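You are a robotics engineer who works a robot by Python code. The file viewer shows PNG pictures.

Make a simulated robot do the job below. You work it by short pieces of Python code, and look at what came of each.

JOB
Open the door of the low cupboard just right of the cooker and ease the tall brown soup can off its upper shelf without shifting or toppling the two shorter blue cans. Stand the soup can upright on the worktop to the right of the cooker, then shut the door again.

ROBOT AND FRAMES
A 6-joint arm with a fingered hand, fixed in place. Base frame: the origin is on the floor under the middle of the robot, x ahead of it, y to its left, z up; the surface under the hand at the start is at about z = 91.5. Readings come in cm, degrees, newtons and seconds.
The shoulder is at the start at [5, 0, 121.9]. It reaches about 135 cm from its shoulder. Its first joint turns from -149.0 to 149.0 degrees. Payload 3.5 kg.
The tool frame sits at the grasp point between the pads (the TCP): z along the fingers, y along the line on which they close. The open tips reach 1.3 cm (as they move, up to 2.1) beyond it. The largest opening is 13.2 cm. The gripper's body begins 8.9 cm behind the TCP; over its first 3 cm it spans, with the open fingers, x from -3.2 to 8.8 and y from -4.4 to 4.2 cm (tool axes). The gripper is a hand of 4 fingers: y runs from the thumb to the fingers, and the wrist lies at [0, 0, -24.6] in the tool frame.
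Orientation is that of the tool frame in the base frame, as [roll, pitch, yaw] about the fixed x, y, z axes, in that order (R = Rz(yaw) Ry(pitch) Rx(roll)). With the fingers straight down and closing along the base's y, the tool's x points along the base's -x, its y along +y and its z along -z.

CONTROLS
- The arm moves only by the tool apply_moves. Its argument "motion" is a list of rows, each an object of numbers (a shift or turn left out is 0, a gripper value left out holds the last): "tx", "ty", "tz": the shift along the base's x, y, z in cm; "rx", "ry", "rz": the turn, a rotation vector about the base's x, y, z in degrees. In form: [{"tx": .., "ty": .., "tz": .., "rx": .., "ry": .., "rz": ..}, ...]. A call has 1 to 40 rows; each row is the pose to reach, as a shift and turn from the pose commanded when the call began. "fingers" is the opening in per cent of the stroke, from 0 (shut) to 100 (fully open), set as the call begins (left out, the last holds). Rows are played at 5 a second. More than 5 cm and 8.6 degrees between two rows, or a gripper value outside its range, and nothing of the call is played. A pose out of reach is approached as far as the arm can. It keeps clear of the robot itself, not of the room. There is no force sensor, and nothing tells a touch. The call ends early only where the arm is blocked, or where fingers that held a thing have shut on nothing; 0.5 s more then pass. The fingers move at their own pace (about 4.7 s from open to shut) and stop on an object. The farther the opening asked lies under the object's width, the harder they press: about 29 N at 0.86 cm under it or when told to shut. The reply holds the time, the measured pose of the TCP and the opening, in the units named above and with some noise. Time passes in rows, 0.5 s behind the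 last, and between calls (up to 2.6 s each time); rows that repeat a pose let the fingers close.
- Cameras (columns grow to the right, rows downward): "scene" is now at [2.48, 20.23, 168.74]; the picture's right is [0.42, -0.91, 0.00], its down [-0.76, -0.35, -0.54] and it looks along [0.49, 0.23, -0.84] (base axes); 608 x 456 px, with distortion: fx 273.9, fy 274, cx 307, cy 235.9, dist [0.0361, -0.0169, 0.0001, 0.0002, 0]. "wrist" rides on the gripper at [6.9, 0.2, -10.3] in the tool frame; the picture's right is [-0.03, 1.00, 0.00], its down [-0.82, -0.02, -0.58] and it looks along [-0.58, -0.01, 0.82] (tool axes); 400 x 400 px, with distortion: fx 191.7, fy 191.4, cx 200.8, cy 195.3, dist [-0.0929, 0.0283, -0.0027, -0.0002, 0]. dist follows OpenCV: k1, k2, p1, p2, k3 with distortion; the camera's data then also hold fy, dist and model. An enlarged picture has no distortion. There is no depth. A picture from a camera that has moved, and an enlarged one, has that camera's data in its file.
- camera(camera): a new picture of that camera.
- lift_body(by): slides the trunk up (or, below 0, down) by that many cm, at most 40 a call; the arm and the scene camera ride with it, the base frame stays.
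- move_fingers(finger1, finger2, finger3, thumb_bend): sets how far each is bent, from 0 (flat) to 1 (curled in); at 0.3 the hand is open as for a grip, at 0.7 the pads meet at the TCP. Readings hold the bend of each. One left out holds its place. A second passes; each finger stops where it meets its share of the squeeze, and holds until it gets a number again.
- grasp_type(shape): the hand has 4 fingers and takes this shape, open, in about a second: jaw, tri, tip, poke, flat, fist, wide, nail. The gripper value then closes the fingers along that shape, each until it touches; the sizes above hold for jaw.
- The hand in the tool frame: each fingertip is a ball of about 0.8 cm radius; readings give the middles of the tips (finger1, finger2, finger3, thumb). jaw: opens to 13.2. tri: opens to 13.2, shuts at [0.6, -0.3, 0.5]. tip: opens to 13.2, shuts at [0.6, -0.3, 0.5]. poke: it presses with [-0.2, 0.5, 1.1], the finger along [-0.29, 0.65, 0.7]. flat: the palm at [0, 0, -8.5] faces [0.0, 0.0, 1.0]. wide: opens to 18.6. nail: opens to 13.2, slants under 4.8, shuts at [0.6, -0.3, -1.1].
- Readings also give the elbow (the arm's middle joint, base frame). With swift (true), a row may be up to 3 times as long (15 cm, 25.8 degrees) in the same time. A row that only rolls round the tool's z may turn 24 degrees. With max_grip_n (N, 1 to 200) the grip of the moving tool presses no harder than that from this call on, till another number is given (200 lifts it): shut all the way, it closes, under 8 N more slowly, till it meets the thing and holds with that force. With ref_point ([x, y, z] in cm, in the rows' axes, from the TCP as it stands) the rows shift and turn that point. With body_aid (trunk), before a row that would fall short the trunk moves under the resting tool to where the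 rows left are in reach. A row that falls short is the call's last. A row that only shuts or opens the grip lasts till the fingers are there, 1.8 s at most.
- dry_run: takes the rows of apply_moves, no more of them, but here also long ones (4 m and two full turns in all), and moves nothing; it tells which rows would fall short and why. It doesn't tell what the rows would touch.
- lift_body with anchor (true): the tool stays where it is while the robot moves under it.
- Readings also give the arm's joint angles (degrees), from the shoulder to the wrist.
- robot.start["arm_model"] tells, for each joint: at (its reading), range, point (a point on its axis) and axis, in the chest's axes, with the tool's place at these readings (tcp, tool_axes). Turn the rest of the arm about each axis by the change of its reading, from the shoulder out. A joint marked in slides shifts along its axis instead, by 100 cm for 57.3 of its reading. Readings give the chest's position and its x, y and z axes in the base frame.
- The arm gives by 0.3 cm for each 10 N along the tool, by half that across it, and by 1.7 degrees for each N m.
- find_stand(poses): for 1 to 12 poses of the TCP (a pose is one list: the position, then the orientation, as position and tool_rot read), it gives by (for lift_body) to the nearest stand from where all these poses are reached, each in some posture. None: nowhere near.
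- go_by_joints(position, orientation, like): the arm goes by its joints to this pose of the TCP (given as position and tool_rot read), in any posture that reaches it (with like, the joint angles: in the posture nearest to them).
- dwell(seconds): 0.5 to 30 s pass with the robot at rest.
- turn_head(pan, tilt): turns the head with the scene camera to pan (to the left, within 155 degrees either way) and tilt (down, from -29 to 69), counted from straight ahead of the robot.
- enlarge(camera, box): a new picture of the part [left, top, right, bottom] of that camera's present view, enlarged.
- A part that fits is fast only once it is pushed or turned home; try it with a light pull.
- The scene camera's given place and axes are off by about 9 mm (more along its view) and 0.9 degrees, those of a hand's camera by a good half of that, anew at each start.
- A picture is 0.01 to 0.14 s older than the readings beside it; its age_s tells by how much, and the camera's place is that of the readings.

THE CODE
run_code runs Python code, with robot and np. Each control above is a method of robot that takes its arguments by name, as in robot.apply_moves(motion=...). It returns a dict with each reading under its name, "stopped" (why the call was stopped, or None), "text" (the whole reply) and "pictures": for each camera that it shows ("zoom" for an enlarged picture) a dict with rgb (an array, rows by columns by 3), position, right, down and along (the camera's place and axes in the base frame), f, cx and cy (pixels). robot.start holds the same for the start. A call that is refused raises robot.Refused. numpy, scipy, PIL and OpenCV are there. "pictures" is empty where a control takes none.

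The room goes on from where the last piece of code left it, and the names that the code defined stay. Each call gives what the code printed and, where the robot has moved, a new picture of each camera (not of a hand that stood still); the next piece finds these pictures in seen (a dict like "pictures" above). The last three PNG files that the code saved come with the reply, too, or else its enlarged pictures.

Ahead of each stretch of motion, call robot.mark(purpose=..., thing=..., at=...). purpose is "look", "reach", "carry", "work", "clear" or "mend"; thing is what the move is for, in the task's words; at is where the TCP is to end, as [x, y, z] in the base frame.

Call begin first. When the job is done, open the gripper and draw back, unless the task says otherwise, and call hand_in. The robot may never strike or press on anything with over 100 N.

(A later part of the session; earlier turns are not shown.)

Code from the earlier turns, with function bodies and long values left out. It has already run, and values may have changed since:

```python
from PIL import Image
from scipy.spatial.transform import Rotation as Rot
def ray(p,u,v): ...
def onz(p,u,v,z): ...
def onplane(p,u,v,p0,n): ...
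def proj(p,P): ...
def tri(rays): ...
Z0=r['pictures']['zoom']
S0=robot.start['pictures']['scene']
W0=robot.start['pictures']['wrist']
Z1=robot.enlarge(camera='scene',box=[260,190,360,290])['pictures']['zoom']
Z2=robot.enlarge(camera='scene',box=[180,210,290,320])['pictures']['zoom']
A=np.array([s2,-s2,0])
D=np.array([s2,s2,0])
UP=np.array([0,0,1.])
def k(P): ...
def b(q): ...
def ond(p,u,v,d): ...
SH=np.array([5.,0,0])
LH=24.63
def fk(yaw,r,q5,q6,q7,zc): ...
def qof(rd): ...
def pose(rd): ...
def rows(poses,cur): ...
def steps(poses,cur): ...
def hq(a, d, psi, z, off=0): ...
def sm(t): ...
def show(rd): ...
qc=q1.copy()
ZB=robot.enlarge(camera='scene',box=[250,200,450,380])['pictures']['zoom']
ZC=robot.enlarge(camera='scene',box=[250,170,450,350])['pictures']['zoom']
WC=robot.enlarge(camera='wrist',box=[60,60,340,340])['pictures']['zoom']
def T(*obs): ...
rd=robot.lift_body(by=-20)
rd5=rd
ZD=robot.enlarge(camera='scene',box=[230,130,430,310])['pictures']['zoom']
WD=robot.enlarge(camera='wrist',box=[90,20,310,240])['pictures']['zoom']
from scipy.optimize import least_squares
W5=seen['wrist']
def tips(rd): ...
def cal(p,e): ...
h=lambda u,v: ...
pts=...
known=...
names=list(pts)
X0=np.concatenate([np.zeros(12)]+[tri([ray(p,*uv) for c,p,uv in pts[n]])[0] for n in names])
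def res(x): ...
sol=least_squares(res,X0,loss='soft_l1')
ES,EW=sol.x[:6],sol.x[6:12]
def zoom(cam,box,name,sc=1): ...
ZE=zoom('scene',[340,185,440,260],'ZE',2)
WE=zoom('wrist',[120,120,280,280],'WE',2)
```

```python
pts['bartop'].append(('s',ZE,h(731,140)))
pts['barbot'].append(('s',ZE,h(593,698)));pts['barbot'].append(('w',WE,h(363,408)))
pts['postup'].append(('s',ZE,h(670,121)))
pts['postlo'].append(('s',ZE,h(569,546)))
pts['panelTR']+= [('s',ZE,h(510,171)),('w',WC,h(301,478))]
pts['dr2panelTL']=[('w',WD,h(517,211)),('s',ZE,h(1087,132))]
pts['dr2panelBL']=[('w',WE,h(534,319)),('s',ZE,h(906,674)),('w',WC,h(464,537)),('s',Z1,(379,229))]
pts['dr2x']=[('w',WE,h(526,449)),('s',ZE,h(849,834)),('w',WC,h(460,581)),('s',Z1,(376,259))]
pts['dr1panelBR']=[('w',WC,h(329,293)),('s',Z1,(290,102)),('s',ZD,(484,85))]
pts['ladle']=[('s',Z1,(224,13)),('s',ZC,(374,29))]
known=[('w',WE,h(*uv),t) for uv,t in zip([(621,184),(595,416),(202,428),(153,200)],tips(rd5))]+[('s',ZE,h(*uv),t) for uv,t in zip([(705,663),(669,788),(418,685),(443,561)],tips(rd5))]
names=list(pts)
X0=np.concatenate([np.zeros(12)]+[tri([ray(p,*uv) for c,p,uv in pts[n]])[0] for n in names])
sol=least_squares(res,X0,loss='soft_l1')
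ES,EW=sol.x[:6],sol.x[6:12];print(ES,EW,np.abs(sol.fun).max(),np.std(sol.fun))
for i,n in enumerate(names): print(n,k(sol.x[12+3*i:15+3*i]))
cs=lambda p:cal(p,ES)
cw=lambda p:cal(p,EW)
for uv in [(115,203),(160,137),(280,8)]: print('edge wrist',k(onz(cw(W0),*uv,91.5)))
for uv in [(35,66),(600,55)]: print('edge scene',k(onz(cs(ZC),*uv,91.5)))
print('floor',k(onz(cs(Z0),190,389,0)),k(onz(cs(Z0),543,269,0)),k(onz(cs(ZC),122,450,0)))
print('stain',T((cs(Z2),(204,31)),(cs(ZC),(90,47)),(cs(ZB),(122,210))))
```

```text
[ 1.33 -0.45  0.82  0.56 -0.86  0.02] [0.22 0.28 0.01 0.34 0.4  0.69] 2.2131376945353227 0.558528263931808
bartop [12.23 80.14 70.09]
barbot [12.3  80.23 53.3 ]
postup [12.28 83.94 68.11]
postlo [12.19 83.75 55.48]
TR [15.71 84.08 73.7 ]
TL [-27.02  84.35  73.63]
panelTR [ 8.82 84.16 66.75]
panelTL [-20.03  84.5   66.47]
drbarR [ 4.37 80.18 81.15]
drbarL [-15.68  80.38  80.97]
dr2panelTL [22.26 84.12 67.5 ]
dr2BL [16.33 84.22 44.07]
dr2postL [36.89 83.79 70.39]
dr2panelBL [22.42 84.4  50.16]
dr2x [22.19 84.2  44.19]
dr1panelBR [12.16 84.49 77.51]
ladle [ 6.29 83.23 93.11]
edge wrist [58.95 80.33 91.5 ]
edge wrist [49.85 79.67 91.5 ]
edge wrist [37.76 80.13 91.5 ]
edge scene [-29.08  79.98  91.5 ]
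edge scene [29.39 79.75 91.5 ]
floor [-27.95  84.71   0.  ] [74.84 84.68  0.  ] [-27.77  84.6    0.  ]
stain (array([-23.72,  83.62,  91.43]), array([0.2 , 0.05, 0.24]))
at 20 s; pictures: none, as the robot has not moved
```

```python
qc[5]=61.87
def play(qs,dry=False,**kw):
    global qc,rd
    cur=fk(*qc);pp=[fk(*q) for q in qs]
    print('steps',np.round(steps(pp,cur),2),'rmin',round(min(q[1] for q in qs),2),'yawmax',round(max(q[0] for q in qs),1),'bendmax',round(max(abs(q[3]) for q in qs),1))
    t=robot.dry_run(motion=rows(pp,cur))['text'].split('\n')[0];print(t)
    if dry or 'every row' not in t: return
    rd=robot.apply_moves(motion=rows(pp,cur),**kw);qc=np.array(qs[-1],float);show(rd)
    print('aim',k(pp[-1][0]),qc)
    return rd
BAR=np.array([12.25,80.17])
qe=hq(*BAR,6,qc[5],-1.0);pe=k(fk(*qe)[0]);p0=k(fk(*qc)[0])
qs=[]
for i in range(1,13):
    t=sm(i/12);u=1-(1-t)**1.8
    qs.append(hq(p0[0]+(pe[0]-p0[0])*u,p0[1]+(pe[1]-p0[1])*t,35+(6-35)*(0.5*u+0.5*t),qc[5]))
robot.mark(purpose='reach',thing='cupboard door handle',at=[float(x) for x in b(pe)])
play(qs)
WF=zoom('wrist',[70,40,330,300],'WF',2)
ZF=zoom('scene',[350,185,450,260],'ZF',1)
```

```text
steps [1.34 3.94] rmin 48.59 yawmax 56.3 bendmax 45.5
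every row is in reach
stopped: None | t 22.7 | k [12.23 80.6  61.8 ] rot [-105.0, -89.8, -36.7] | grip 4.46 [0.57, 0.57, 0.57, 0.56] | q [38.7  52.89 99.4   0.4  -9.2  61.83] tips [[1.78, 3.03, 0.57], [-1.86, 2.96, 0.43], [-1.74, -2.91, 0.48], [1.8, -3.01, 0.48]]
aim [12.35 81.16 61.87] [38.3  53.5  90.   -0.7   0.   61.87]
at 23 s; pictures: scene, wrist, WF.png, ZF.png
```

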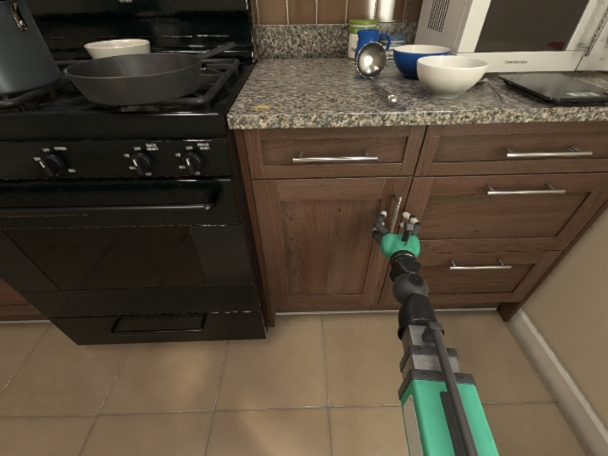

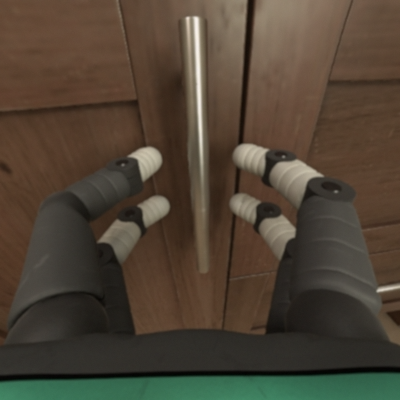

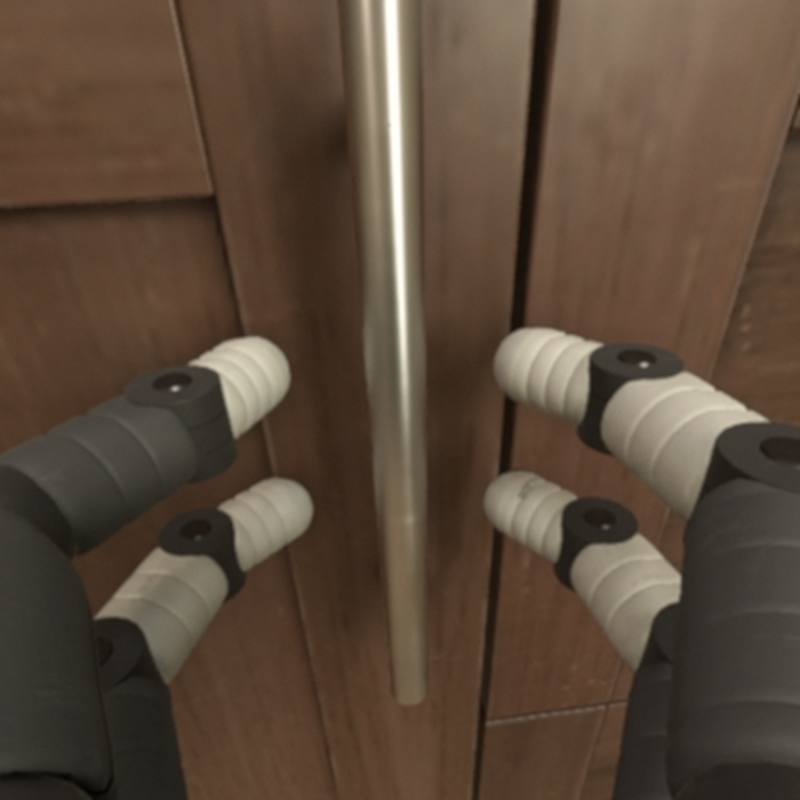

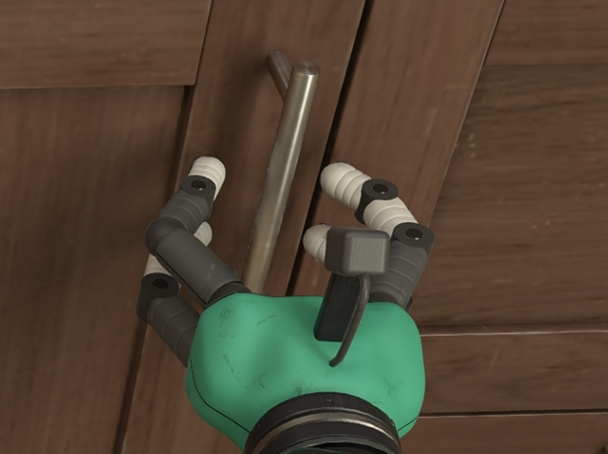

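```python
print(k(WF['position']),k(rd['pictures']['wrist']['position']),k(seen['wrist']['position']))
W6=seen['wrist'];rd6=rd
print('top',T((cw(W6),(192,20)),(cw(WD),h(331,104)),(cs(ZE),h(731,140))))
print('bot',T((cw(WF),h(409,697)),(cw(WE),h(363,408)),(cs(ZE),h(593,698))))
print('panel',T((cw(WF),h(215,194)),(cw(WD),h(169,268))))
print('dr2x',T((cw(WF),h(608,706)),(cw(WE),h(526,449))))
print(robot.dry_run(motion=[{'tx':0}])['text'])
P,Rm=fk(*qc);print(P+Rm.apply(rd['fingertips']));print(tips(rd))
print(robot.camera(camera='wrist')['text'])
```

```text
Traceback (most recent call last):
  File "code14", line 2, in <module>
    print(k(WF['position']),k(rd['pictures']['wrist']['position']),k(seen['wrist']['position']))
                              ~~~~~~~~~~~~~~^^^^^^^^^
KeyError: 'wrist'
at 23 s; pictures: none, as the robot has not moved
```

```python
print(k(WF['position']),k(seen['wrist']['position']))
W6=seen['wrist'];rd6=rd
print('top',T((cw(W6),(192,20)),(cw(WD),h(331,104)),(cs(ZE),h(731,140))))
print('bot',T((cw(WF),h(409,697)),(cw(WE),h(363,408)),(cs(ZE),h(593,698))))
print('panel',T((cw(WF),h(215,194)),(cw(WD),h(169,268))))
print('dr2x',T((cw(WF),h(608,706)),(cw(WE),h(526,449))))
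print(robot.dry_run(motion=[{'tx':0}])['text'])
P,Rm=fk(*qc);print(P+Rm.apply(rd['fingertips']));print(tips(rd))
print(k(P+Rm.apply([6.9,.2,-10.3])))
c=robot.camera(camera='wrist');print(c['text'],k(c['pictures']['wrist']['position']))
```

```text
[11.15 70.55 68.86] [11.15 70.55 68.86]
top (array([12.27, 80.21, 70.14]), array([0.09, 0.05, 0.05]))
bot (array([12.35, 80.41, 53.21]), array([0.04, 0.04, 0.04]))
panel (array([ 8.91, 84.44, 66.82]), array([0.1, 0.1]))
dr2x (array([22.48, 84.57, 43.8 ]), array([0.07, 0.07]))
every row is in reach
fingertips at the last pose, as now bent (base frame): [[68.0, 46.4, 63.7], [68.0, 46.4, 60.1], [64.2, 51.1, 60.1], [64.3, 51.1, 63.7]]
[[68.48 46.66 63.65]
 [68.32 46.63 60.01]
 [64.67 51.22 60.13]
 [64.61 51.3  63.67]]
[[67.97 46.32 63.57]
 [67.81 46.3  59.93]
 [64.21 50.93 60.07]
 [64.16 51.01 63.61]]
[11.48 70.9  68.77]
taken [11.15 70.55 68.86]
at 23 s; pictures: scene, wrist
```

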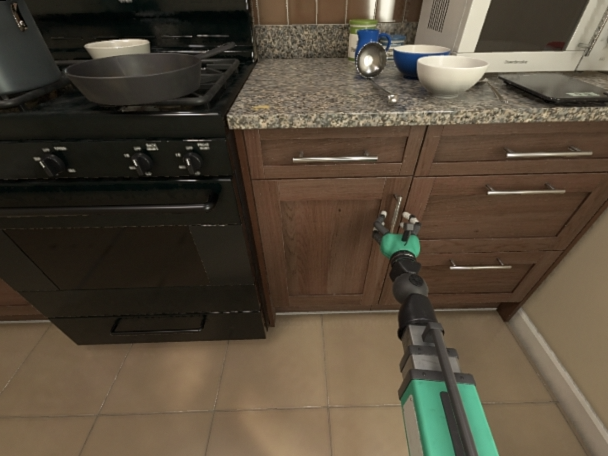

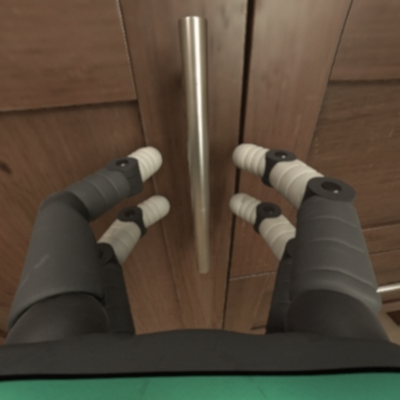

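```python
BAR=np.array([12.3,80.3])
def planar(rd):
    P,Rm=pose(rd);z=Rm.apply([0,0,1]);kk=k(P)
    return np.array([kk[0],kk[1],np.degrees(np.arctan2(z@A,z@D))])
def tcp(a,d,psi,off): return np.array([a-off*np.sin(np.radians(psi)),d-off*np.cos(np.radians(psi)),psi])
def go(pl,dry=False,frm=None,**kw):
    # level moves: pl = list of (a,d,psi) of the TCP
    global rd
    c=planar(rd) if frm is None else np.array(frm)
    m=[]
    for p in pl:
        t=b([p[0]-c[0],p[1]-c[1],0]);m.append(dict(tx=float(t[0]),ty=float(t[1]),rz=float(p[2]-c[2])))
    qs=np.array([hq(*p,0) for p in pl]);dd=np.diff(np.vstack([c,pl]),axis=0)
    print('step',np.hypot(dd[:,0],dd[:,1]).max().round(2),abs(dd[:,2]).max().round(1),'rmin',qs[:,1].min().round(2),'yawmax',qs[:,0].max().round(1),'bend',qs[:,3].min().round(1),qs[:,3].max().round(1))
    t=robot.dry_run(motion=m)['text'].split('\n')[0];print(t)
    if dry or 'every row' not in t: return
    rd=robot.apply_moves(motion=m,**kw);show(rd);print('aim',np.array(pl[-1]),'is',planar(rd))
c=planar(rd);e=tcp(*BAR,11,-0.9)
robot.mark(purpose='reach',thing='cupboard door handle',at=[float(x) for x in b([e[0],e[1],61.8])])
go([c+(e-c)*t for t in (.5,1)],fingers=0)
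```

```text
step 0.32 2.2 rmin 53.26 yawmax 40.5 bend 3.4 6.5
every row is in reach
stopped: None | t 23.6 | k [12.44 81.24 61.87] rot [-144.3, -89.6, 6.8] | grip 2.79 [0.62, 0.62, 0.62, 0.61] | q [36.5  53.59 87.3  -6.1   2.9  62.  ] tips [[1.79, 2.08, 0.47], [-1.73, 2.11, 0.54], [-1.79, -2.14, 0.56], [1.85, -2.18, 0.52]]
aim [12.47 81.18 11.  ] is [12.44 81.24  2.5 ]
at 24 s; pictures: scene, wrist
```

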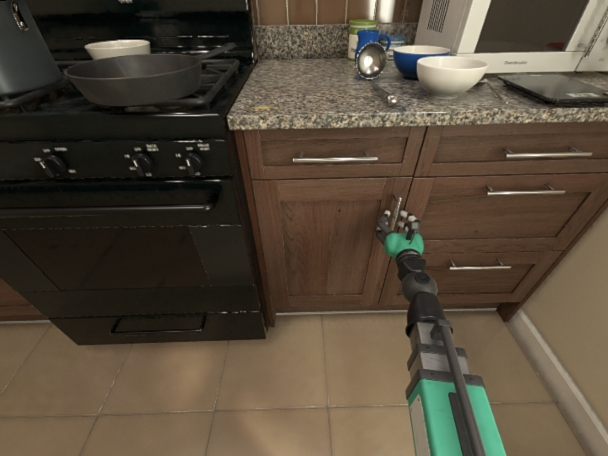

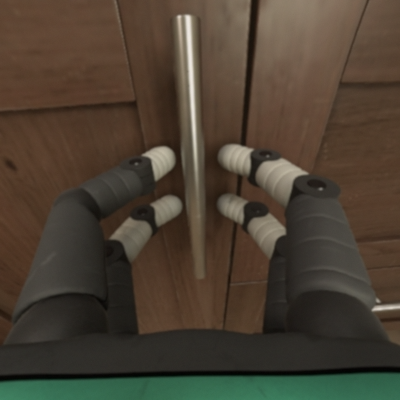

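```python
def go(pl,dry=False,frm=None,**kw):
    global rd
    c=planar(rd) if frm is None else np.array(frm)
    m=[]
    for p in pl:
        t=b([p[0]-c[0],p[1]-c[1],0]);m.append(dict(tx=float(t[0]),ty=float(t[1]),rz=float(c[2]-p[2])))
    qs=np.array([hq(*p,0) for p in pl]);dd=np.diff(np.vstack([c,pl]),axis=0)
    print('step',np.hypot(dd[:,0],dd[:,1]).max().round(2),abs(dd[:,2]).max().round(1),'rmin',qs[:,1].min().round(2),'yawmax',qs[:,0].max().round(1),'bend',qs[:,3].min().round(1),qs[:,3].max().round(1))
    dr=robot.dry_run(motion=m);t=dr['text'].split('\n')[0];print(t,'| tips end',k(np.mean(dr['fingertips at the last pose, as now bent (base frame)'],0)))
    if dry or 'every row' not in t: return
    rd=robot.apply_moves(motion=m,**kw);show(rd);print('aim',np.array(pl[-1]),'is',planar(rd))
from scipy.optimize import brentq
def barat(th,H):
    v=BAR-H;c,s=np.cos(np.radians(th)),np.sin(np.radians(th))
    return H+np.array([v[0]*c+v[1]*s,-v[0]*s+v[1]*c])
SK=k(SH)[:2]
def psi_r(p,r,off):
    v=p-SK;rho=np.linalg.norm(v);L=LH+off
    return np.degrees(np.arctan2(v[0],v[1])+np.arccos(np.clip((rho**2+L*L-r*r)/(2*rho*L),-1,1)))
H=np.array([-26.7,84.8])
for th in range(0,95,5):
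    p=barat(th,H);ps=psi_r(p,48.5,-.9);print(th,p,round(ps,1),round(ps-th,1),hq(*p,ps,0,-.9)[[0,3]])
ZG=zoom('scene',[350,185,450,260],'ZG',1)
WG=zoom('wrist',[70,40,330,300],'WG',2)
```

```text
0 [12.3 80.3] 6.5 6.5 [38.49  0.  ]
5 [11.76 76.92] 6.4 1.4 [38.61  0.  ]
10 [10.93 73.6 ] 24.3 14.3 [47.83 27.17]
15 [ 9.81 70.36] 36.9 21.9 [54.46 46.33]
20 [ 8.41 67.23] 45.3 25.3 [59.31 59.57]
25 [ 6.74 64.24] 51.7 26.7 [63.52 70.19]
30 [ 4.82 61.4 ] 56.6 26.6 [67.46 79.11]
35 [ 2.67 58.74] 60.4 25.4 [71.31 86.68]
40 [ 0.28 56.28] 62.9 22.9 [75.17 93.05]
45 [-2.3  54.04] 64.1 19.1 [79.11 98.25]
50 [-5.08 52.03] 64.1 14.1 [ 83.16 102.27]
55 [-8.02 50.27] 62.7 7.7 [ 87.31 105.05]
60 [-11.1   48.78] 60.0 0.0 [ 91.51 106.52]
65 [-14.3   47.55] 56.0 -9.0 [ 95.65 106.66]
70 [-17.59  46.61] 50.9 -19.1 [ 99.59 105.46]
75 [-20.95  45.96] 44.8 -30.2 [103.16 102.94]
80 [-24.36  45.61] 38.0 -42.0 [106.19  99.17]
85 [-27.78  45.56] 30.7 -54.3 [108.54  94.2 ]
90 [-31.2  45.8] 23.0 -67.0 [110.11  88.07]
at 24 s; pictures: ZG.png, WG.png
```

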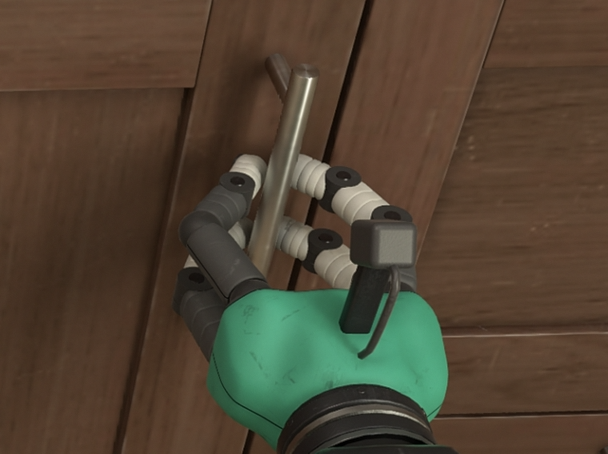

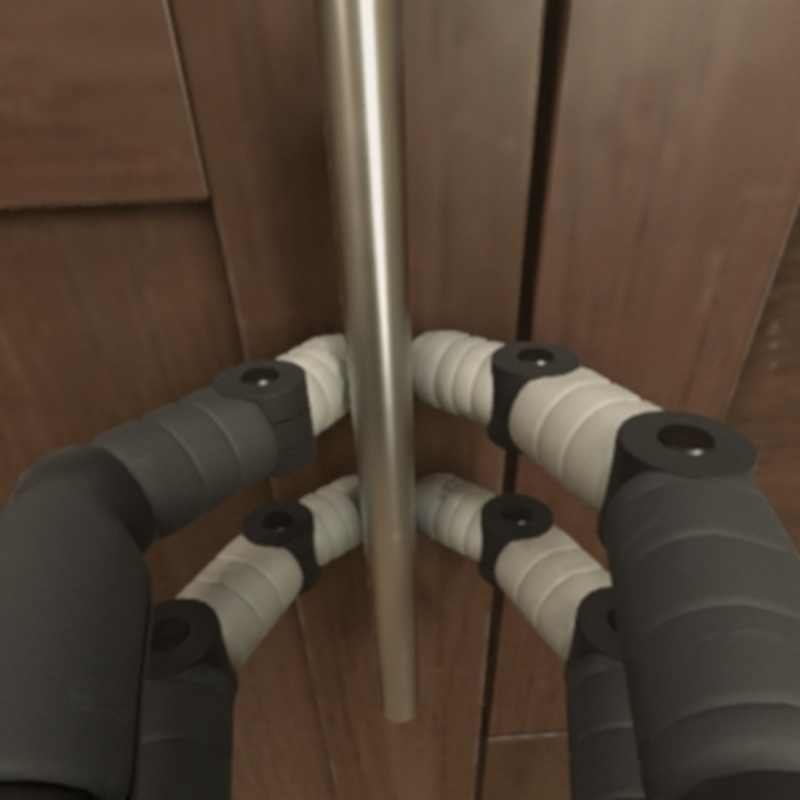

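```python
from scipy.interpolate import PchipInterpolator
c=planar(rd)
ths=[0,2,5,10,15,20,25,30,35]
pss=[c[2],11,20,31,40.5,47.8,53.4,58,61.3]
fps=PchipInterpolator(ths,pss)
tl=[0.0,0.8,2,3.5,5.3,7.3,9.5,12,14.5,17,19.5,22,24.5,27,29.5,31.8,33.6,35]
pl=[]
for i,th in enumerate(tl):
    ps=max(float(fps(th)),[4,10.8,13.5][i] if i<3 else 0)
    pl.append(tcp(*barat(th,H),ps,-.9))
robot.mark(purpose='work',thing='cupboard door',at=[float(x) for x in b([*tcp(*barat(69,H),52,-.9)[:2],61.8])])
go(pl)
ZH=zoom('scene',[235,160,435,340],'ZH',2)
WH=zoom('wrist',[0,0,400,400],'WH',2)
```

```text
step 1.74 6.8 rmin 48.89 yawmax 71.3 bend -3.6 87.6
every row is in reach | tips end [ 3.92 59.5  61.9 ]
stopped: None | t 28.5 | k [ 3.55 59.17 61.74] rot [-118.6, -89.6, -77.4] | grip 0.04 [0.71, 0.71, 0.72, 0.71] | q [71.3  48.7  90.2  87.3   0.3  61.82] tips [[1.81, 0.49, 0.39], [-1.84, 0.74, 0.44], [-1.76, -0.39, 0.39], [1.81, -0.59, 0.44]]
aim [ 3.46 59.18 61.3 ] is [ 3.55 59.17 61.  ]
at 29 s; pictures: scene, wrist, ZH.png, WH.png
```

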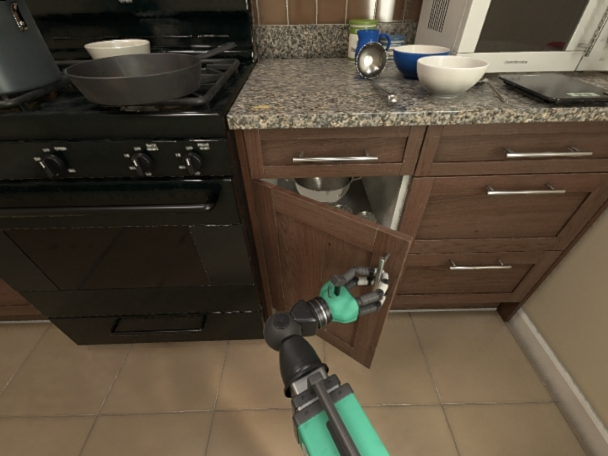

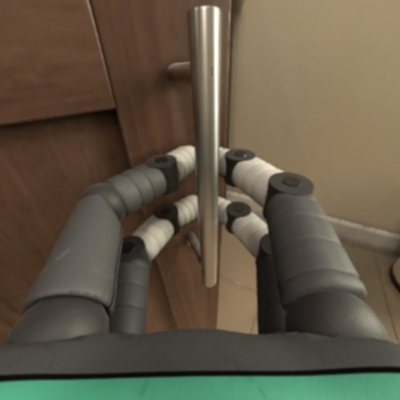

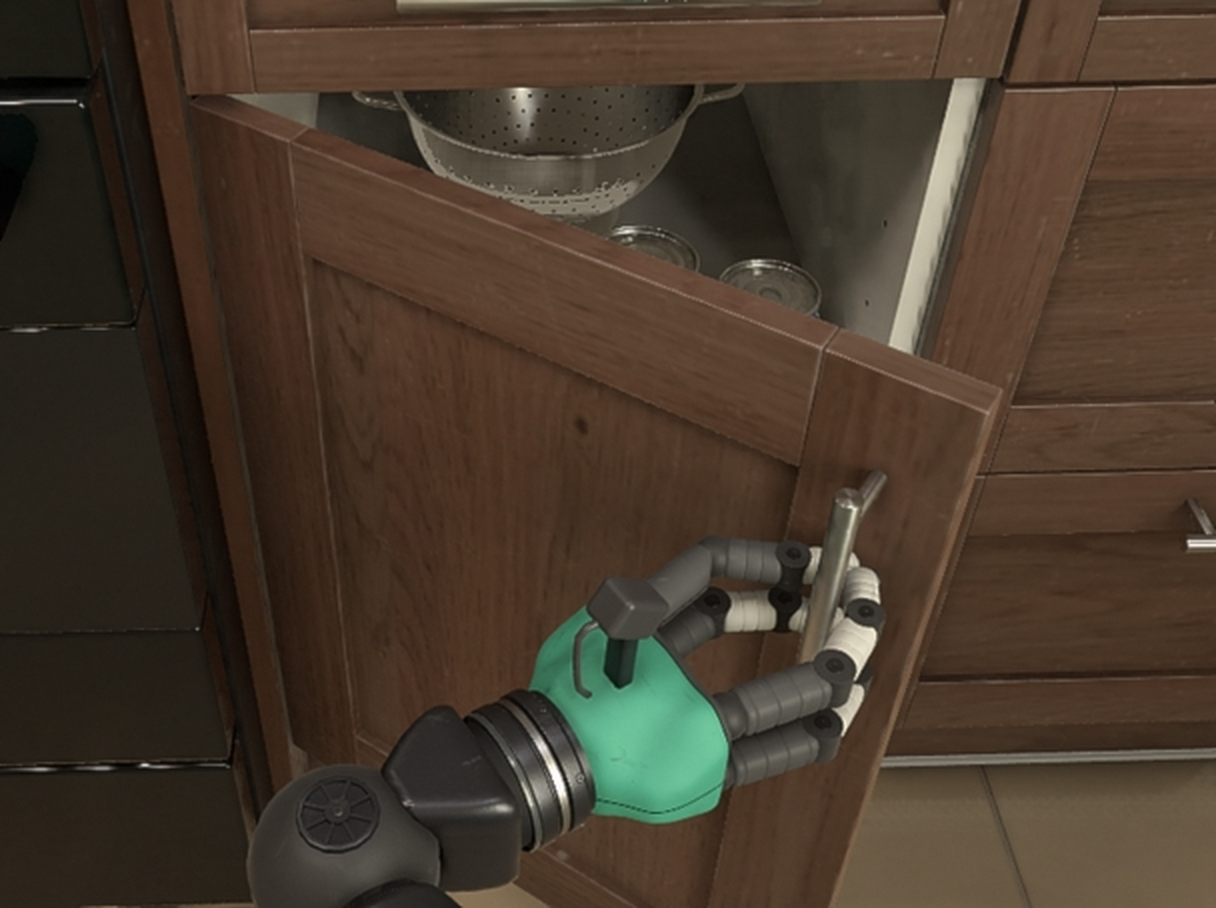

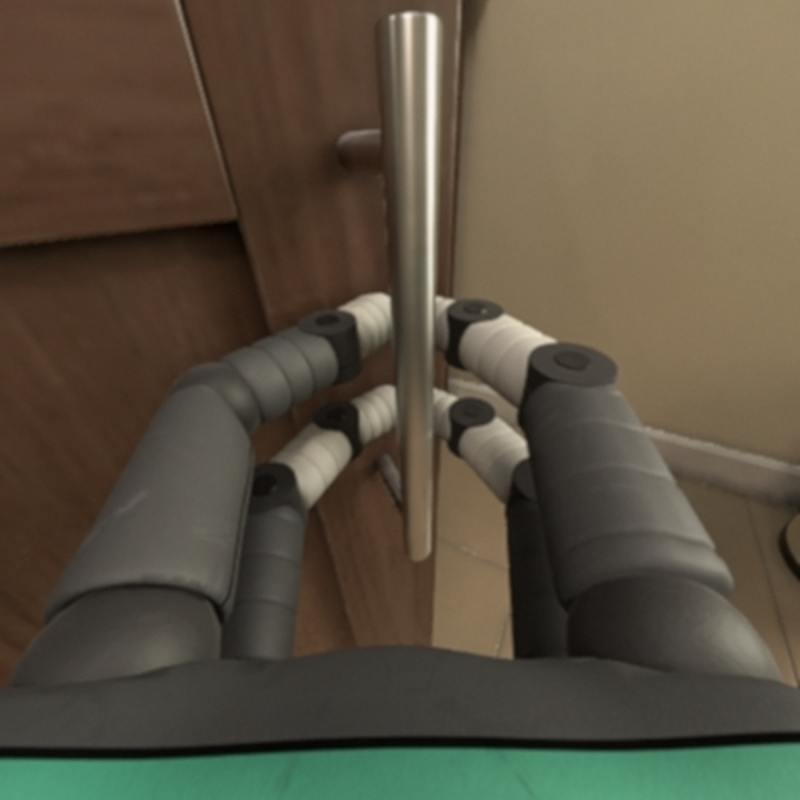

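```python
a0=np.array([k(onz(cs(ZD),*uv,73.7))[:2] for uv in [(107,126),(173,125),(446,119),(511,118)]])
a1=np.array([k(onz(cs(ZH),*h(*uv),73.7))[:2] for uv in [(190,101),(290,143),(824,349),(988,413)]])
print(a0,a1,'inner corner',k(onz(cs(ZH),*h(1001,392),73.7)))
def hinge(a0,a1):
    z0=a0@[1,1j];z1=a1@[1,1j];R=np.sum((z1-z1.mean())*np.conj(z0-z0.mean()));R/=abs(R)
    c=(z1.mean()-R*z0.mean())/(1-R);return np.degrees(np.angle(R)),c
print(hinge(a0,a1))
print('bar',T((cs(ZH),h(848,497)),(cw(WH),h(410,17))),k(onz(cw(WH),*h(420,552),53.25)),k(onz(cs(ZH),*h(848,497),70.1)))
for th in (35,36,37): print(barat(th,H))
for z in (50,55): print(k(onz(cs(ZH),*h(648,255),z)),k(onz(cs(ZH),*h(770,290),z)))
```

```text
[[-27.06  84.17]
 [-20.1   84.09]
 [  8.82  84.15]
 [ 15.71  84.07]] [[-27.02  84.2 ]
 [-21.43  79.8 ]
 [  1.87  62.79]
 [  7.43  58.68]] inner corner [ 8.32 59.88 73.7 ]
(np.float64(-36.35584448267036), np.complex128(-27.145994165670963+84.03107398520868j))
bar (array([ 2.3 , 57.7 , 70.17]), array([0., 0.])) [ 2.39 57.67 53.25] [ 2.33 57.76 70.1 ]
[ 2.67 58.74]
[ 2.21 58.24]
[ 1.74 57.74]
[  1.11 101.98  50.  ] [ 9.29 97.44 50.  ]
[-0.1  95.15 55.  ] [ 7.41 90.98 55.  ]
at 29 s; pictures: none, as the robot has not moved
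```

```python
H=np.array([-27.08,84.15])
fps=PchipInterpolator([35,40,45,50,55,60,65,69],[61.0,63.9,65.4,65.5,64.3,61.8,58.3,55])
tl=[36,37.7,39.8,42.2,44.7,47.2,49.7,52.2,54.6,56.9,59,61,62.8,64.4,65.8,67,67.9,68.6,69]
pl=[tcp(*barat(th,H),float(fps(th)),-.9) for th in tl]
go(pl)
ZI=zoom('scene',[235,160,455,330],'ZI',2)
```

```text
step 1.73 1.2 rmin 48.35 yawmax 98.9 bend 88.6 109.0
every row is in reach | tips end [-15.52  46.78  61.9 ]
stopped: None | t 30.0 | k [ 3.39 58.74 61.83] rot [-118.2, -89.7, -78.4] | grip 0.0 [0.7, 0.7, 0.71, 0.69] | q [71.6  48.7  90.2  88.1   0.3  61.82] tips [[1.71, 0.67, 0.66], [-1.82, 0.82, 0.61], [-1.8, -0.69, 0.49], [1.85, -0.78, 0.55]]
aim [-15.82  46.52  55.  ] is [ 3.39 58.74 61.6 ]
at 30 s; pictures: scene, wrist, ZI.png
```

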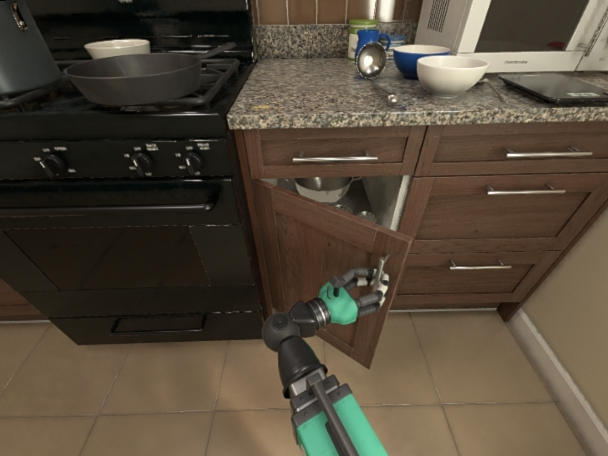

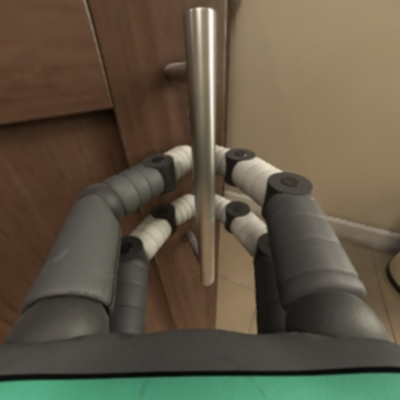

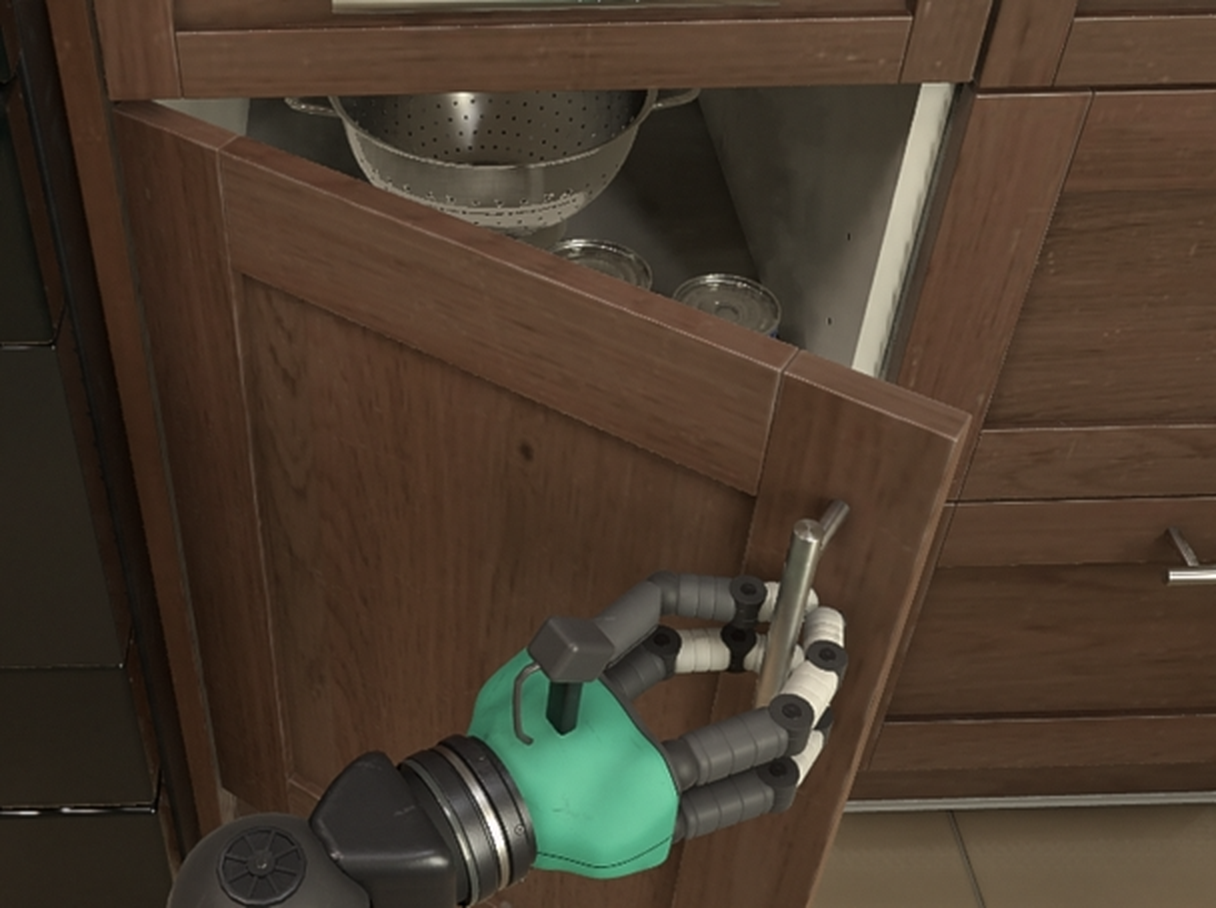

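```python
print(rd['text'])
```

```text
t: 30.0
position: [43.93, 39.14, 61.83]
tool_rot: [-118.2, -89.7, -78.4]
grip_width: 0.0
shape: jaw
bend: [0.7, 0.7, 0.71, 0.69]
fingertips: [[1.71, 0.67, 0.66], [-1.82, 0.82, 0.61], [-1.8, -0.69, 0.49], [1.85, -0.78, 0.55]]
joint angles: [-71.6, 0.0, 0.1, 0.3, 90.2, 88.1, 0.3]
elbow: [17.41, 36.89, 61.99]
out of reach, approached as far as the arm can: row 1 (row 1: joint 2, 3 at its end (1 is at the shoulder); short by 0.6 cm and 0.0 degrees)
joints allow a turn about the tool's z of: [170.0, -170.0]
trunk travel left (down, up): [-28.3, 68.7]
chest position: [0.0, -0.05, 61.82]
chest axes: [[1.0, 0.0, 0.0], [0.0, 1.0, 0.0], [0.0, 0.0, 1.0]]
head pan, tilt: [43.0, 41.9]
at 30 s; pictures: none, as the robot has not moved
```

```python
def cmdpose():
    # commanded pose, averaged from the dry run's fingertips over small shifts (no motion)
    rng=np.random.default_rng(0);acc=[]
    for i in range(6):
        s=rng.uniform(-.3,.3,3)*[1,1,.3]
        f=np.array(robot.dry_run(motion=[dict(tx=float(s[0]),ty=float(s[1]),tz=float(s[2]))])['fingertips at the last pose, as now bent (base frame)'])
        acc.append(f.mean(0)-s)
    P,Rm=pose(rd)
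    return k(np.mean(acc,0)-Rm.apply(np.mean(rd['fingertips'],0)))
cp=cmdpose();print(cp,planar(rd))
tl=[37.5,39.6,42,44.6,47.2,49.7,52.2,54.6,56.9,59,61,62.8,64.4,65.8,67,67.9,68.6,69]
pl=[tcp(*barat(th,H),psi_r(barat(th,H),49.7,-.9),-.9) for th in tl]
go(pl)
print([l for l in rd['text'].split('\n') if 'reach' in l or 'block' in l])
ZI=zoom('scene',[235,160,455,330],'ZI',2)
```

```text
[ 3.26 58.92 61.99] [ 3.39 58.74 61.6 ]
step 1.8 4.2 rmin 49.7 yawmax 98.6 bend 93.9 111.3
every row is in reach | tips end [-15.45  46.99  62.  ]
stopped: None | t 34.2 | k [-15.9   46.7   61.89] rot [-106.8, -89.7, -85.2] | grip 0.73 [0.72, 0.71, 0.71, 0.67] | q [ 98.5   49.92  90.1  110.5    0.3   61.82] tips [[1.82, 0.38, 0.39], [-1.85, 0.76, 0.26], [-1.8, -0.59, 0.31], [1.94, -0.87, 0.38]]
aim [-15.81  46.5   56.93] is [-15.9  46.7  57. ]
[]
at 34 s; pictures: scene, wrist, ZI.png
```

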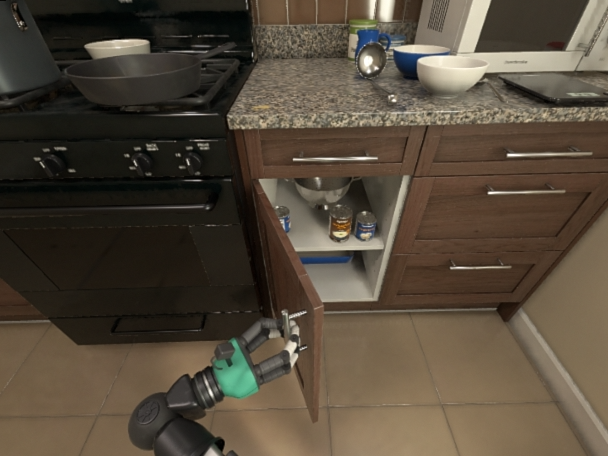

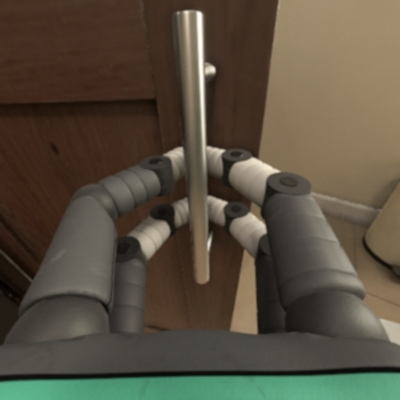

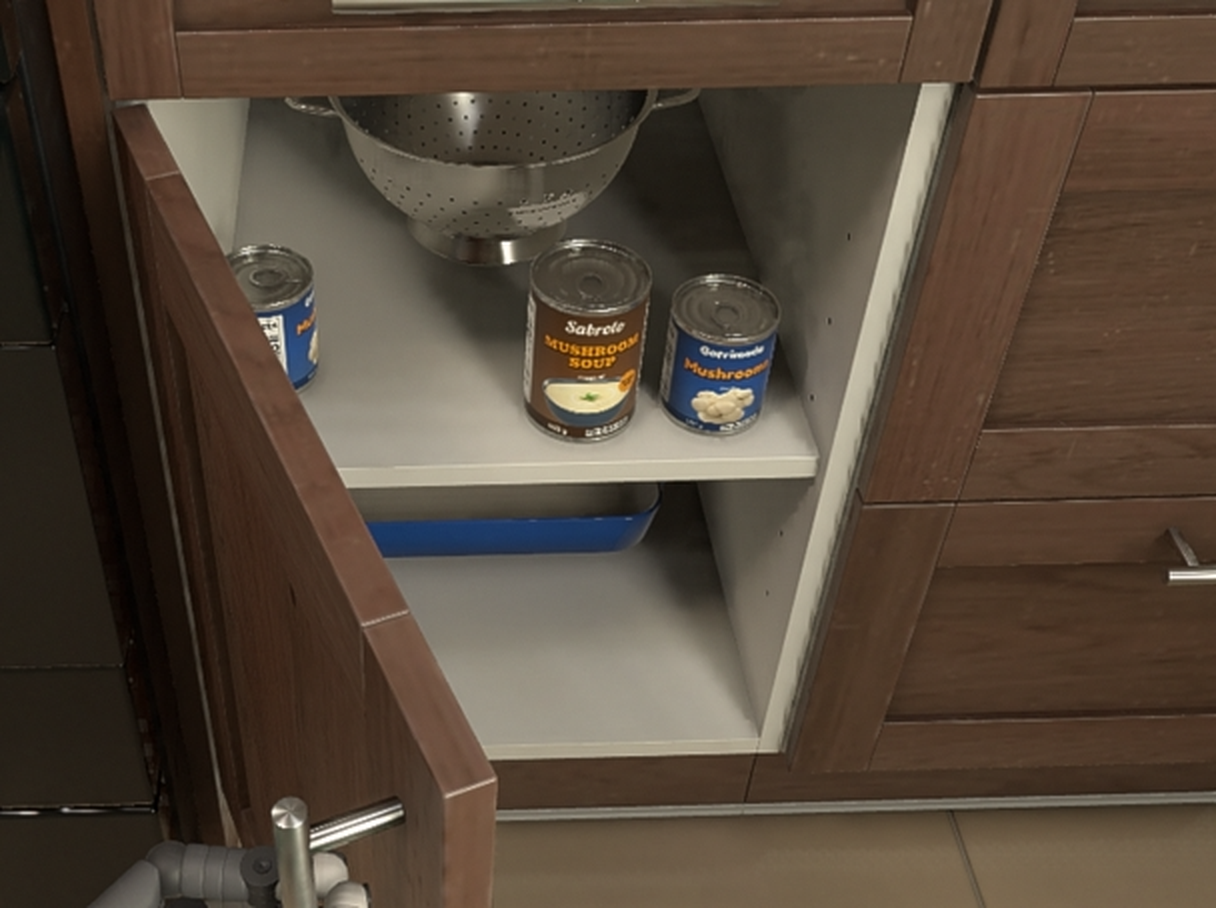

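```python
S7=seen['scene'];W7=seen['wrist'];rd7=rd
Z=cs(ZI)
oc=k(onz(Z,*h(444,797),73.7));ic=k(onz(Z,*h(496,778),73.7));print('door corners',oc,ic,np.degrees(np.arctan2(H[1]-oc[1],oc[0]-H[0])))
print('bar',k(onz(Z,*h(289,811),70.1)))
for uv in [(920,85),(953,84),(760,738),(780,750)]: print('carcass',ond(Z,*h(*uv),86.0))
for a in (13.8,14.1,14.4): print('shelf corner',k(onplane(Z,*h(817,457),A*a,A)))
ZJ=zoom('scene',[300,180,400,255],'ZJ',2)
Image.fromarray(S0['rgb'][60:330,370:510]).resize((560,1080),Image.LANCZOS).save('arm0.png')
ZK=zoom('scene',[100,290,330,456],'ZK',2)
```

```text
door corners [-12.24  43.77  73.7 ] [-10.67  44.38  73.7 ] 69.82289661543257
bar [-17.08  45.81  70.1 ]
carcass [14.01 86.   72.96]
carcass [15.71 86.   72.98]
carcass [14.05 86.   17.22]
carcass [15.84 86.   15.6 ]
shelf corner [13.8  87.31 45.49]
shelf corner [14.1  88.06 44.77]
shelf corner [14.4  88.81 44.05]
at 35 s; pictures: ZJ.png, arm0.png, ZK.png
```

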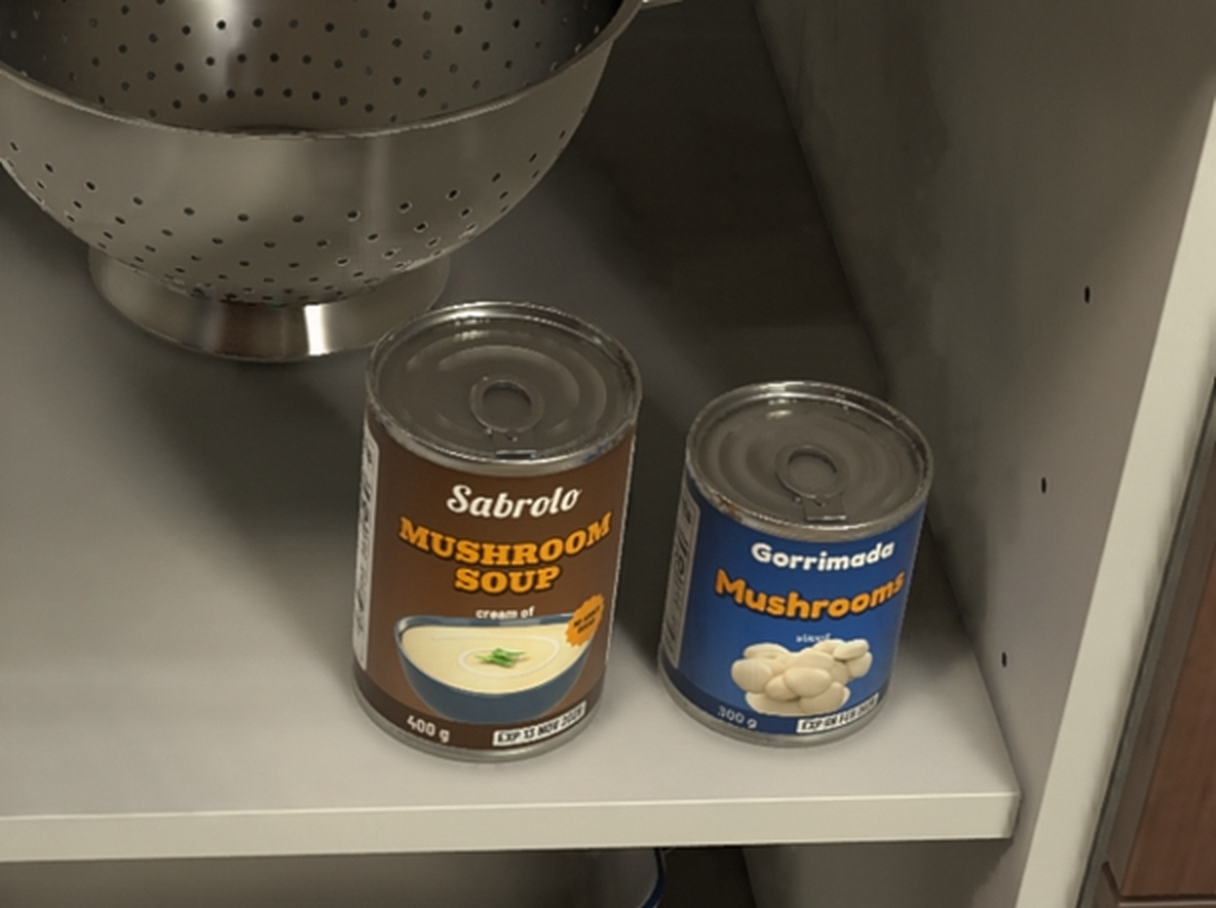

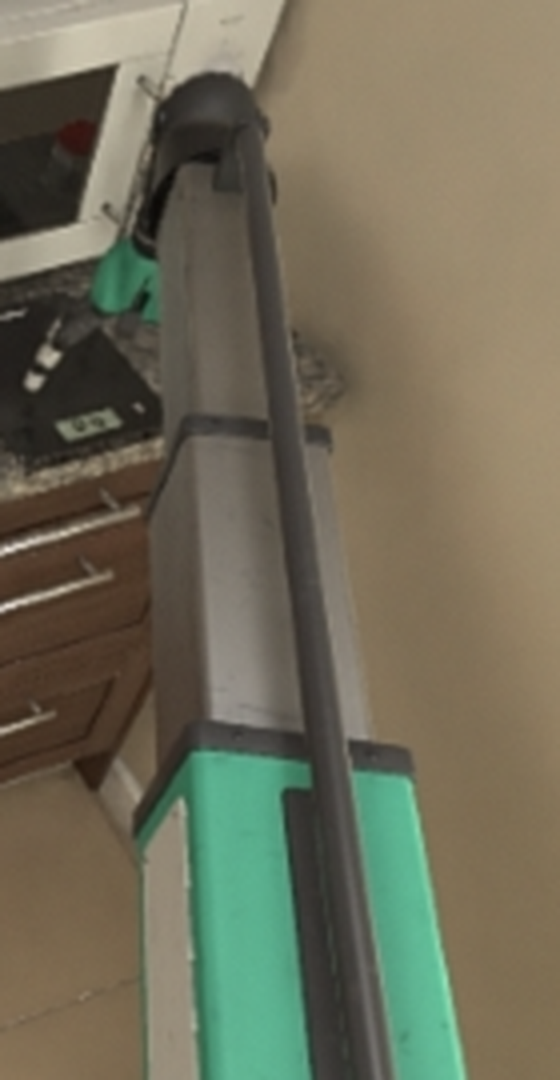

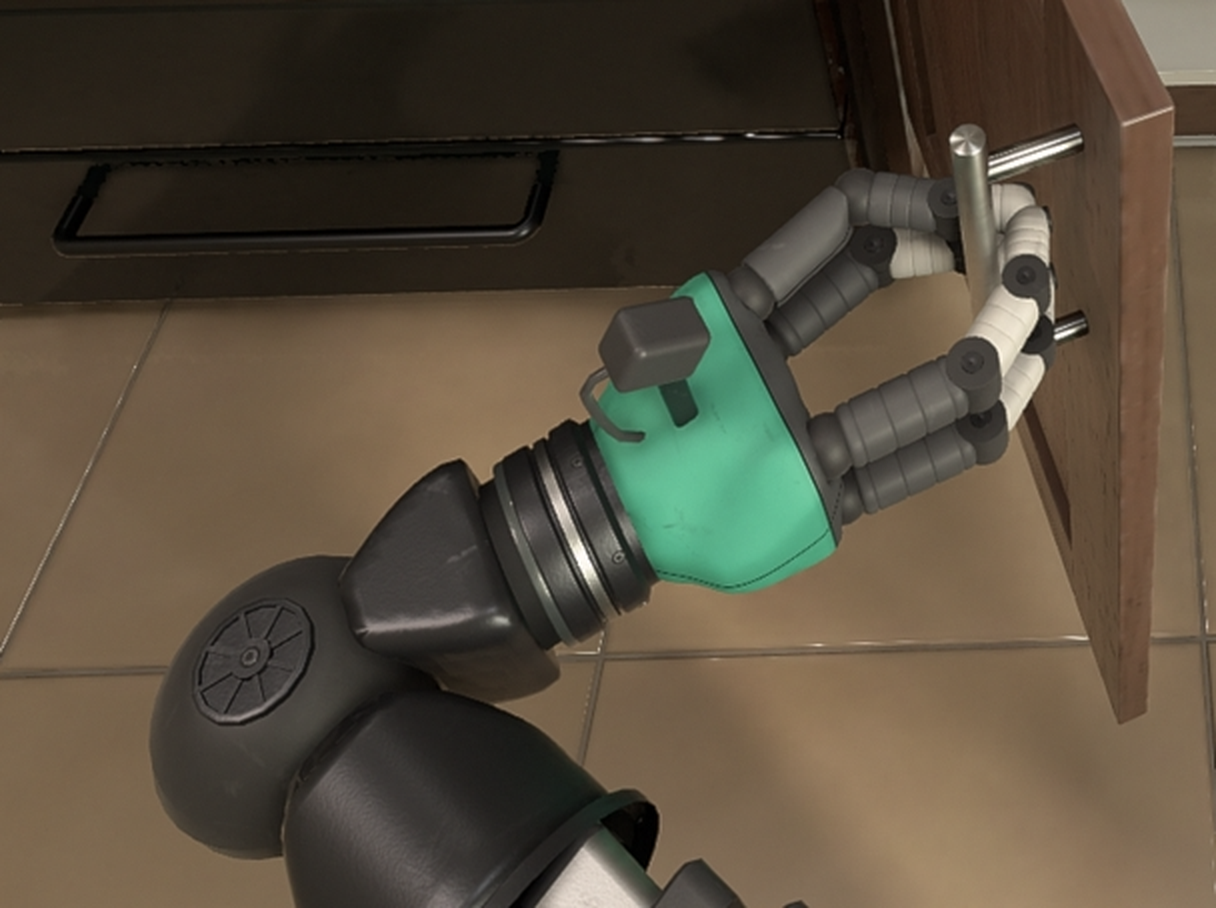

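```python
def circ(p,uvs,z,rad=None):
    Q=np.array([k(onz(p,*h(*uv),z))[:2] for uv in uvs])
    if rad is None:
        s=least_squares(lambda x:np.linalg.norm(Q-x[:2],axis=1)-x[2],[*Q.mean(0),3.5]);return s.x
    s=least_squares(lambda x:np.linalg.norm(Q-x[:2],axis=1)-rad,Q.mean(0)+[0,2]);return s.x
Z=cs(ZJ)
st=[(366,375),(410,318),(490,300),(580,320),(642,395),(600,451),(515,467),(420,442)]
sb=[(352,690),(400,742),(485,763),(560,745),(600,705)]
bt=[(685,448),(725,393),(790,380),(880,402),(933,468),(895,521),(822,534),(730,508)]
bb=[(659,672),(705,724),(790,748),(850,733),(885,697)]
for zt in (55.5,56,56.5):
    c=circ(Z,st,zt);print('soup',zt,c,circ(Z,sb,45,c[2]))
for zt in (53,53.5,54):
    c=circ(Z,bt,zt);print('blue',zt,c,circ(Z,bb,45,c[2]))
print('colander foot',circ(Z,[(90,270),(150,335),(275,362),(360,348),(450,270)],45))
for zt in (55,57,59): print('colander rim',zt,circ(Z,[(0,68),(120,118),(290,138),(500,103),(625,15)],zt))
ex=np.array([np.cos(np.radians(15.33)),np.sin(np.radians(15.33)),0]);ey=np.cross(UP,ex)
for nm,uvs,z in [('outer',[(193,722),(413,750)],127),('mid collar',[(183,417),(332,430)],126.3),('mid',[(208,715),(372,738)],126),('inner',[(190,412),(300,420)],125.2)]:
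    print(nm,[np.round([(P-SH)@ex,(P-SH)@ey],1) for P in [onz(cs(S0),370+u/4-.4,60+v/4-.4,z) for u,v in uvs]])
P,Rm=pose(rd7)
for nm,uv in [('base',(828,443)),('j2',(972,362)),('j3',(1025,275)),('tbase',(750,290)),('tj2',(858,197)),('tj3',(948,198))]:
    print(nm,Rm.inv().apply(onz(cs(ZK),*h(*uv),P[2]+(2.8 if nm in('j2','j3','tj3') else 1.9))-P))
```

```text
soup 55.5 [-0.69 93.92  3.87] [-0.84 93.48]
soup 56 [-0.81 93.24  3.84] [-0.85 93.43]
soup 56.5 [-0.92 92.56  3.8 ] [-0.85 93.39]
blue 53 [ 8.07 93.47  3.52] [ 8.07 93.52]
blue 53.5 [ 7.88 92.82  3.49] [ 8.06 93.48]
blue 54 [ 7.7  92.18  3.46] [ 8.05 93.44]
colander foot [ -5.6  115.85   6.32]
colander rim 55 [ -5.29 119.64  12.13]
colander rim 57 [ -5.59 116.03  11.69]
colander rim 59 [ -5.88 112.42  11.26]
outer [array([33.2,  4.7]), array([33.2, -4.4])]
mid collar [array([53.8,  4.2]), array([54. , -3.6])]
mid [array([34.4,  3.7]), array([34.3, -3.3])]
inner [array([55.6,  3.4]), array([55.8, -2.5])]
base [ 1.9   3.21 -9.17]
j2 [ 2.81  3.95 -4.31]
j3 [ 2.81  2.41 -1.33]
tbase [ 1.87 -2.86 -9.06]
tj2 [ 1.87 -3.91 -4.41]
tj3 [ 2.79 -1.55 -2.  ]
at 35 s; pictures: none, as the robot has not moved
```

```python
pl=[tcp(*barat(th,H),psi_r(barat(th,H),50.0,-.9),-.9) for th in (69.4,70,70.5,70.8)]
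go(pl)
print([l for l in rd['text'].split('\n') if 'reach' in l or 'block' in l])
OPEN=planar(rd)
robot.mark(purpose='clear',thing='cupboard door handle',at=[float(x) for x in b([OPEN[0],OPEN[1],83])])
rd=robot.apply_moves(motion=[{'tx':0}],fingers=35);show(rd)
ZL=zoom('scene',[200,270,360,390],'ZL',2)
```

```text
step 0.42 0.7 rmin 50.0 yawmax 99.9 bend 110.5 111.0
every row is in reach | tips end [-16.92  46.4   62.02]
stopped: None | t 36.6 | k [-16.9   46.19  61.79] rot [-113.4, -89.6, -77.3] | grip 0.64 [0.73, 0.72, 0.72, 0.68] | q [ 99.8   50.1   90.1  110.6    0.3   61.82] tips [[1.83, 0.28, 0.25], [-1.78, 0.35, 0.24], [-1.77, -0.45, 0.12], [1.84, -0.78, 0.28]]
aim [-17.02  46.2   55.65] is [-16.9   46.19  55.7 ]
[]
stopped: None | t 38.0 | k [-16.89  46.17  61.8 ] rot [-108.4, -89.7, -82.5] | grip 4.93 [0.55, 0.55, 0.55, 0.55] | q [ 99.9   50.1   90.1  110.6    0.3   61.82] tips [[1.82, 3.18, 0.56], [-1.83, 3.19, 0.5], [-1.79, -3.2, 0.48], [1.81, -3.16, 0.38]]
at 38 s; pictures: scene, wrist, ZL.png
```

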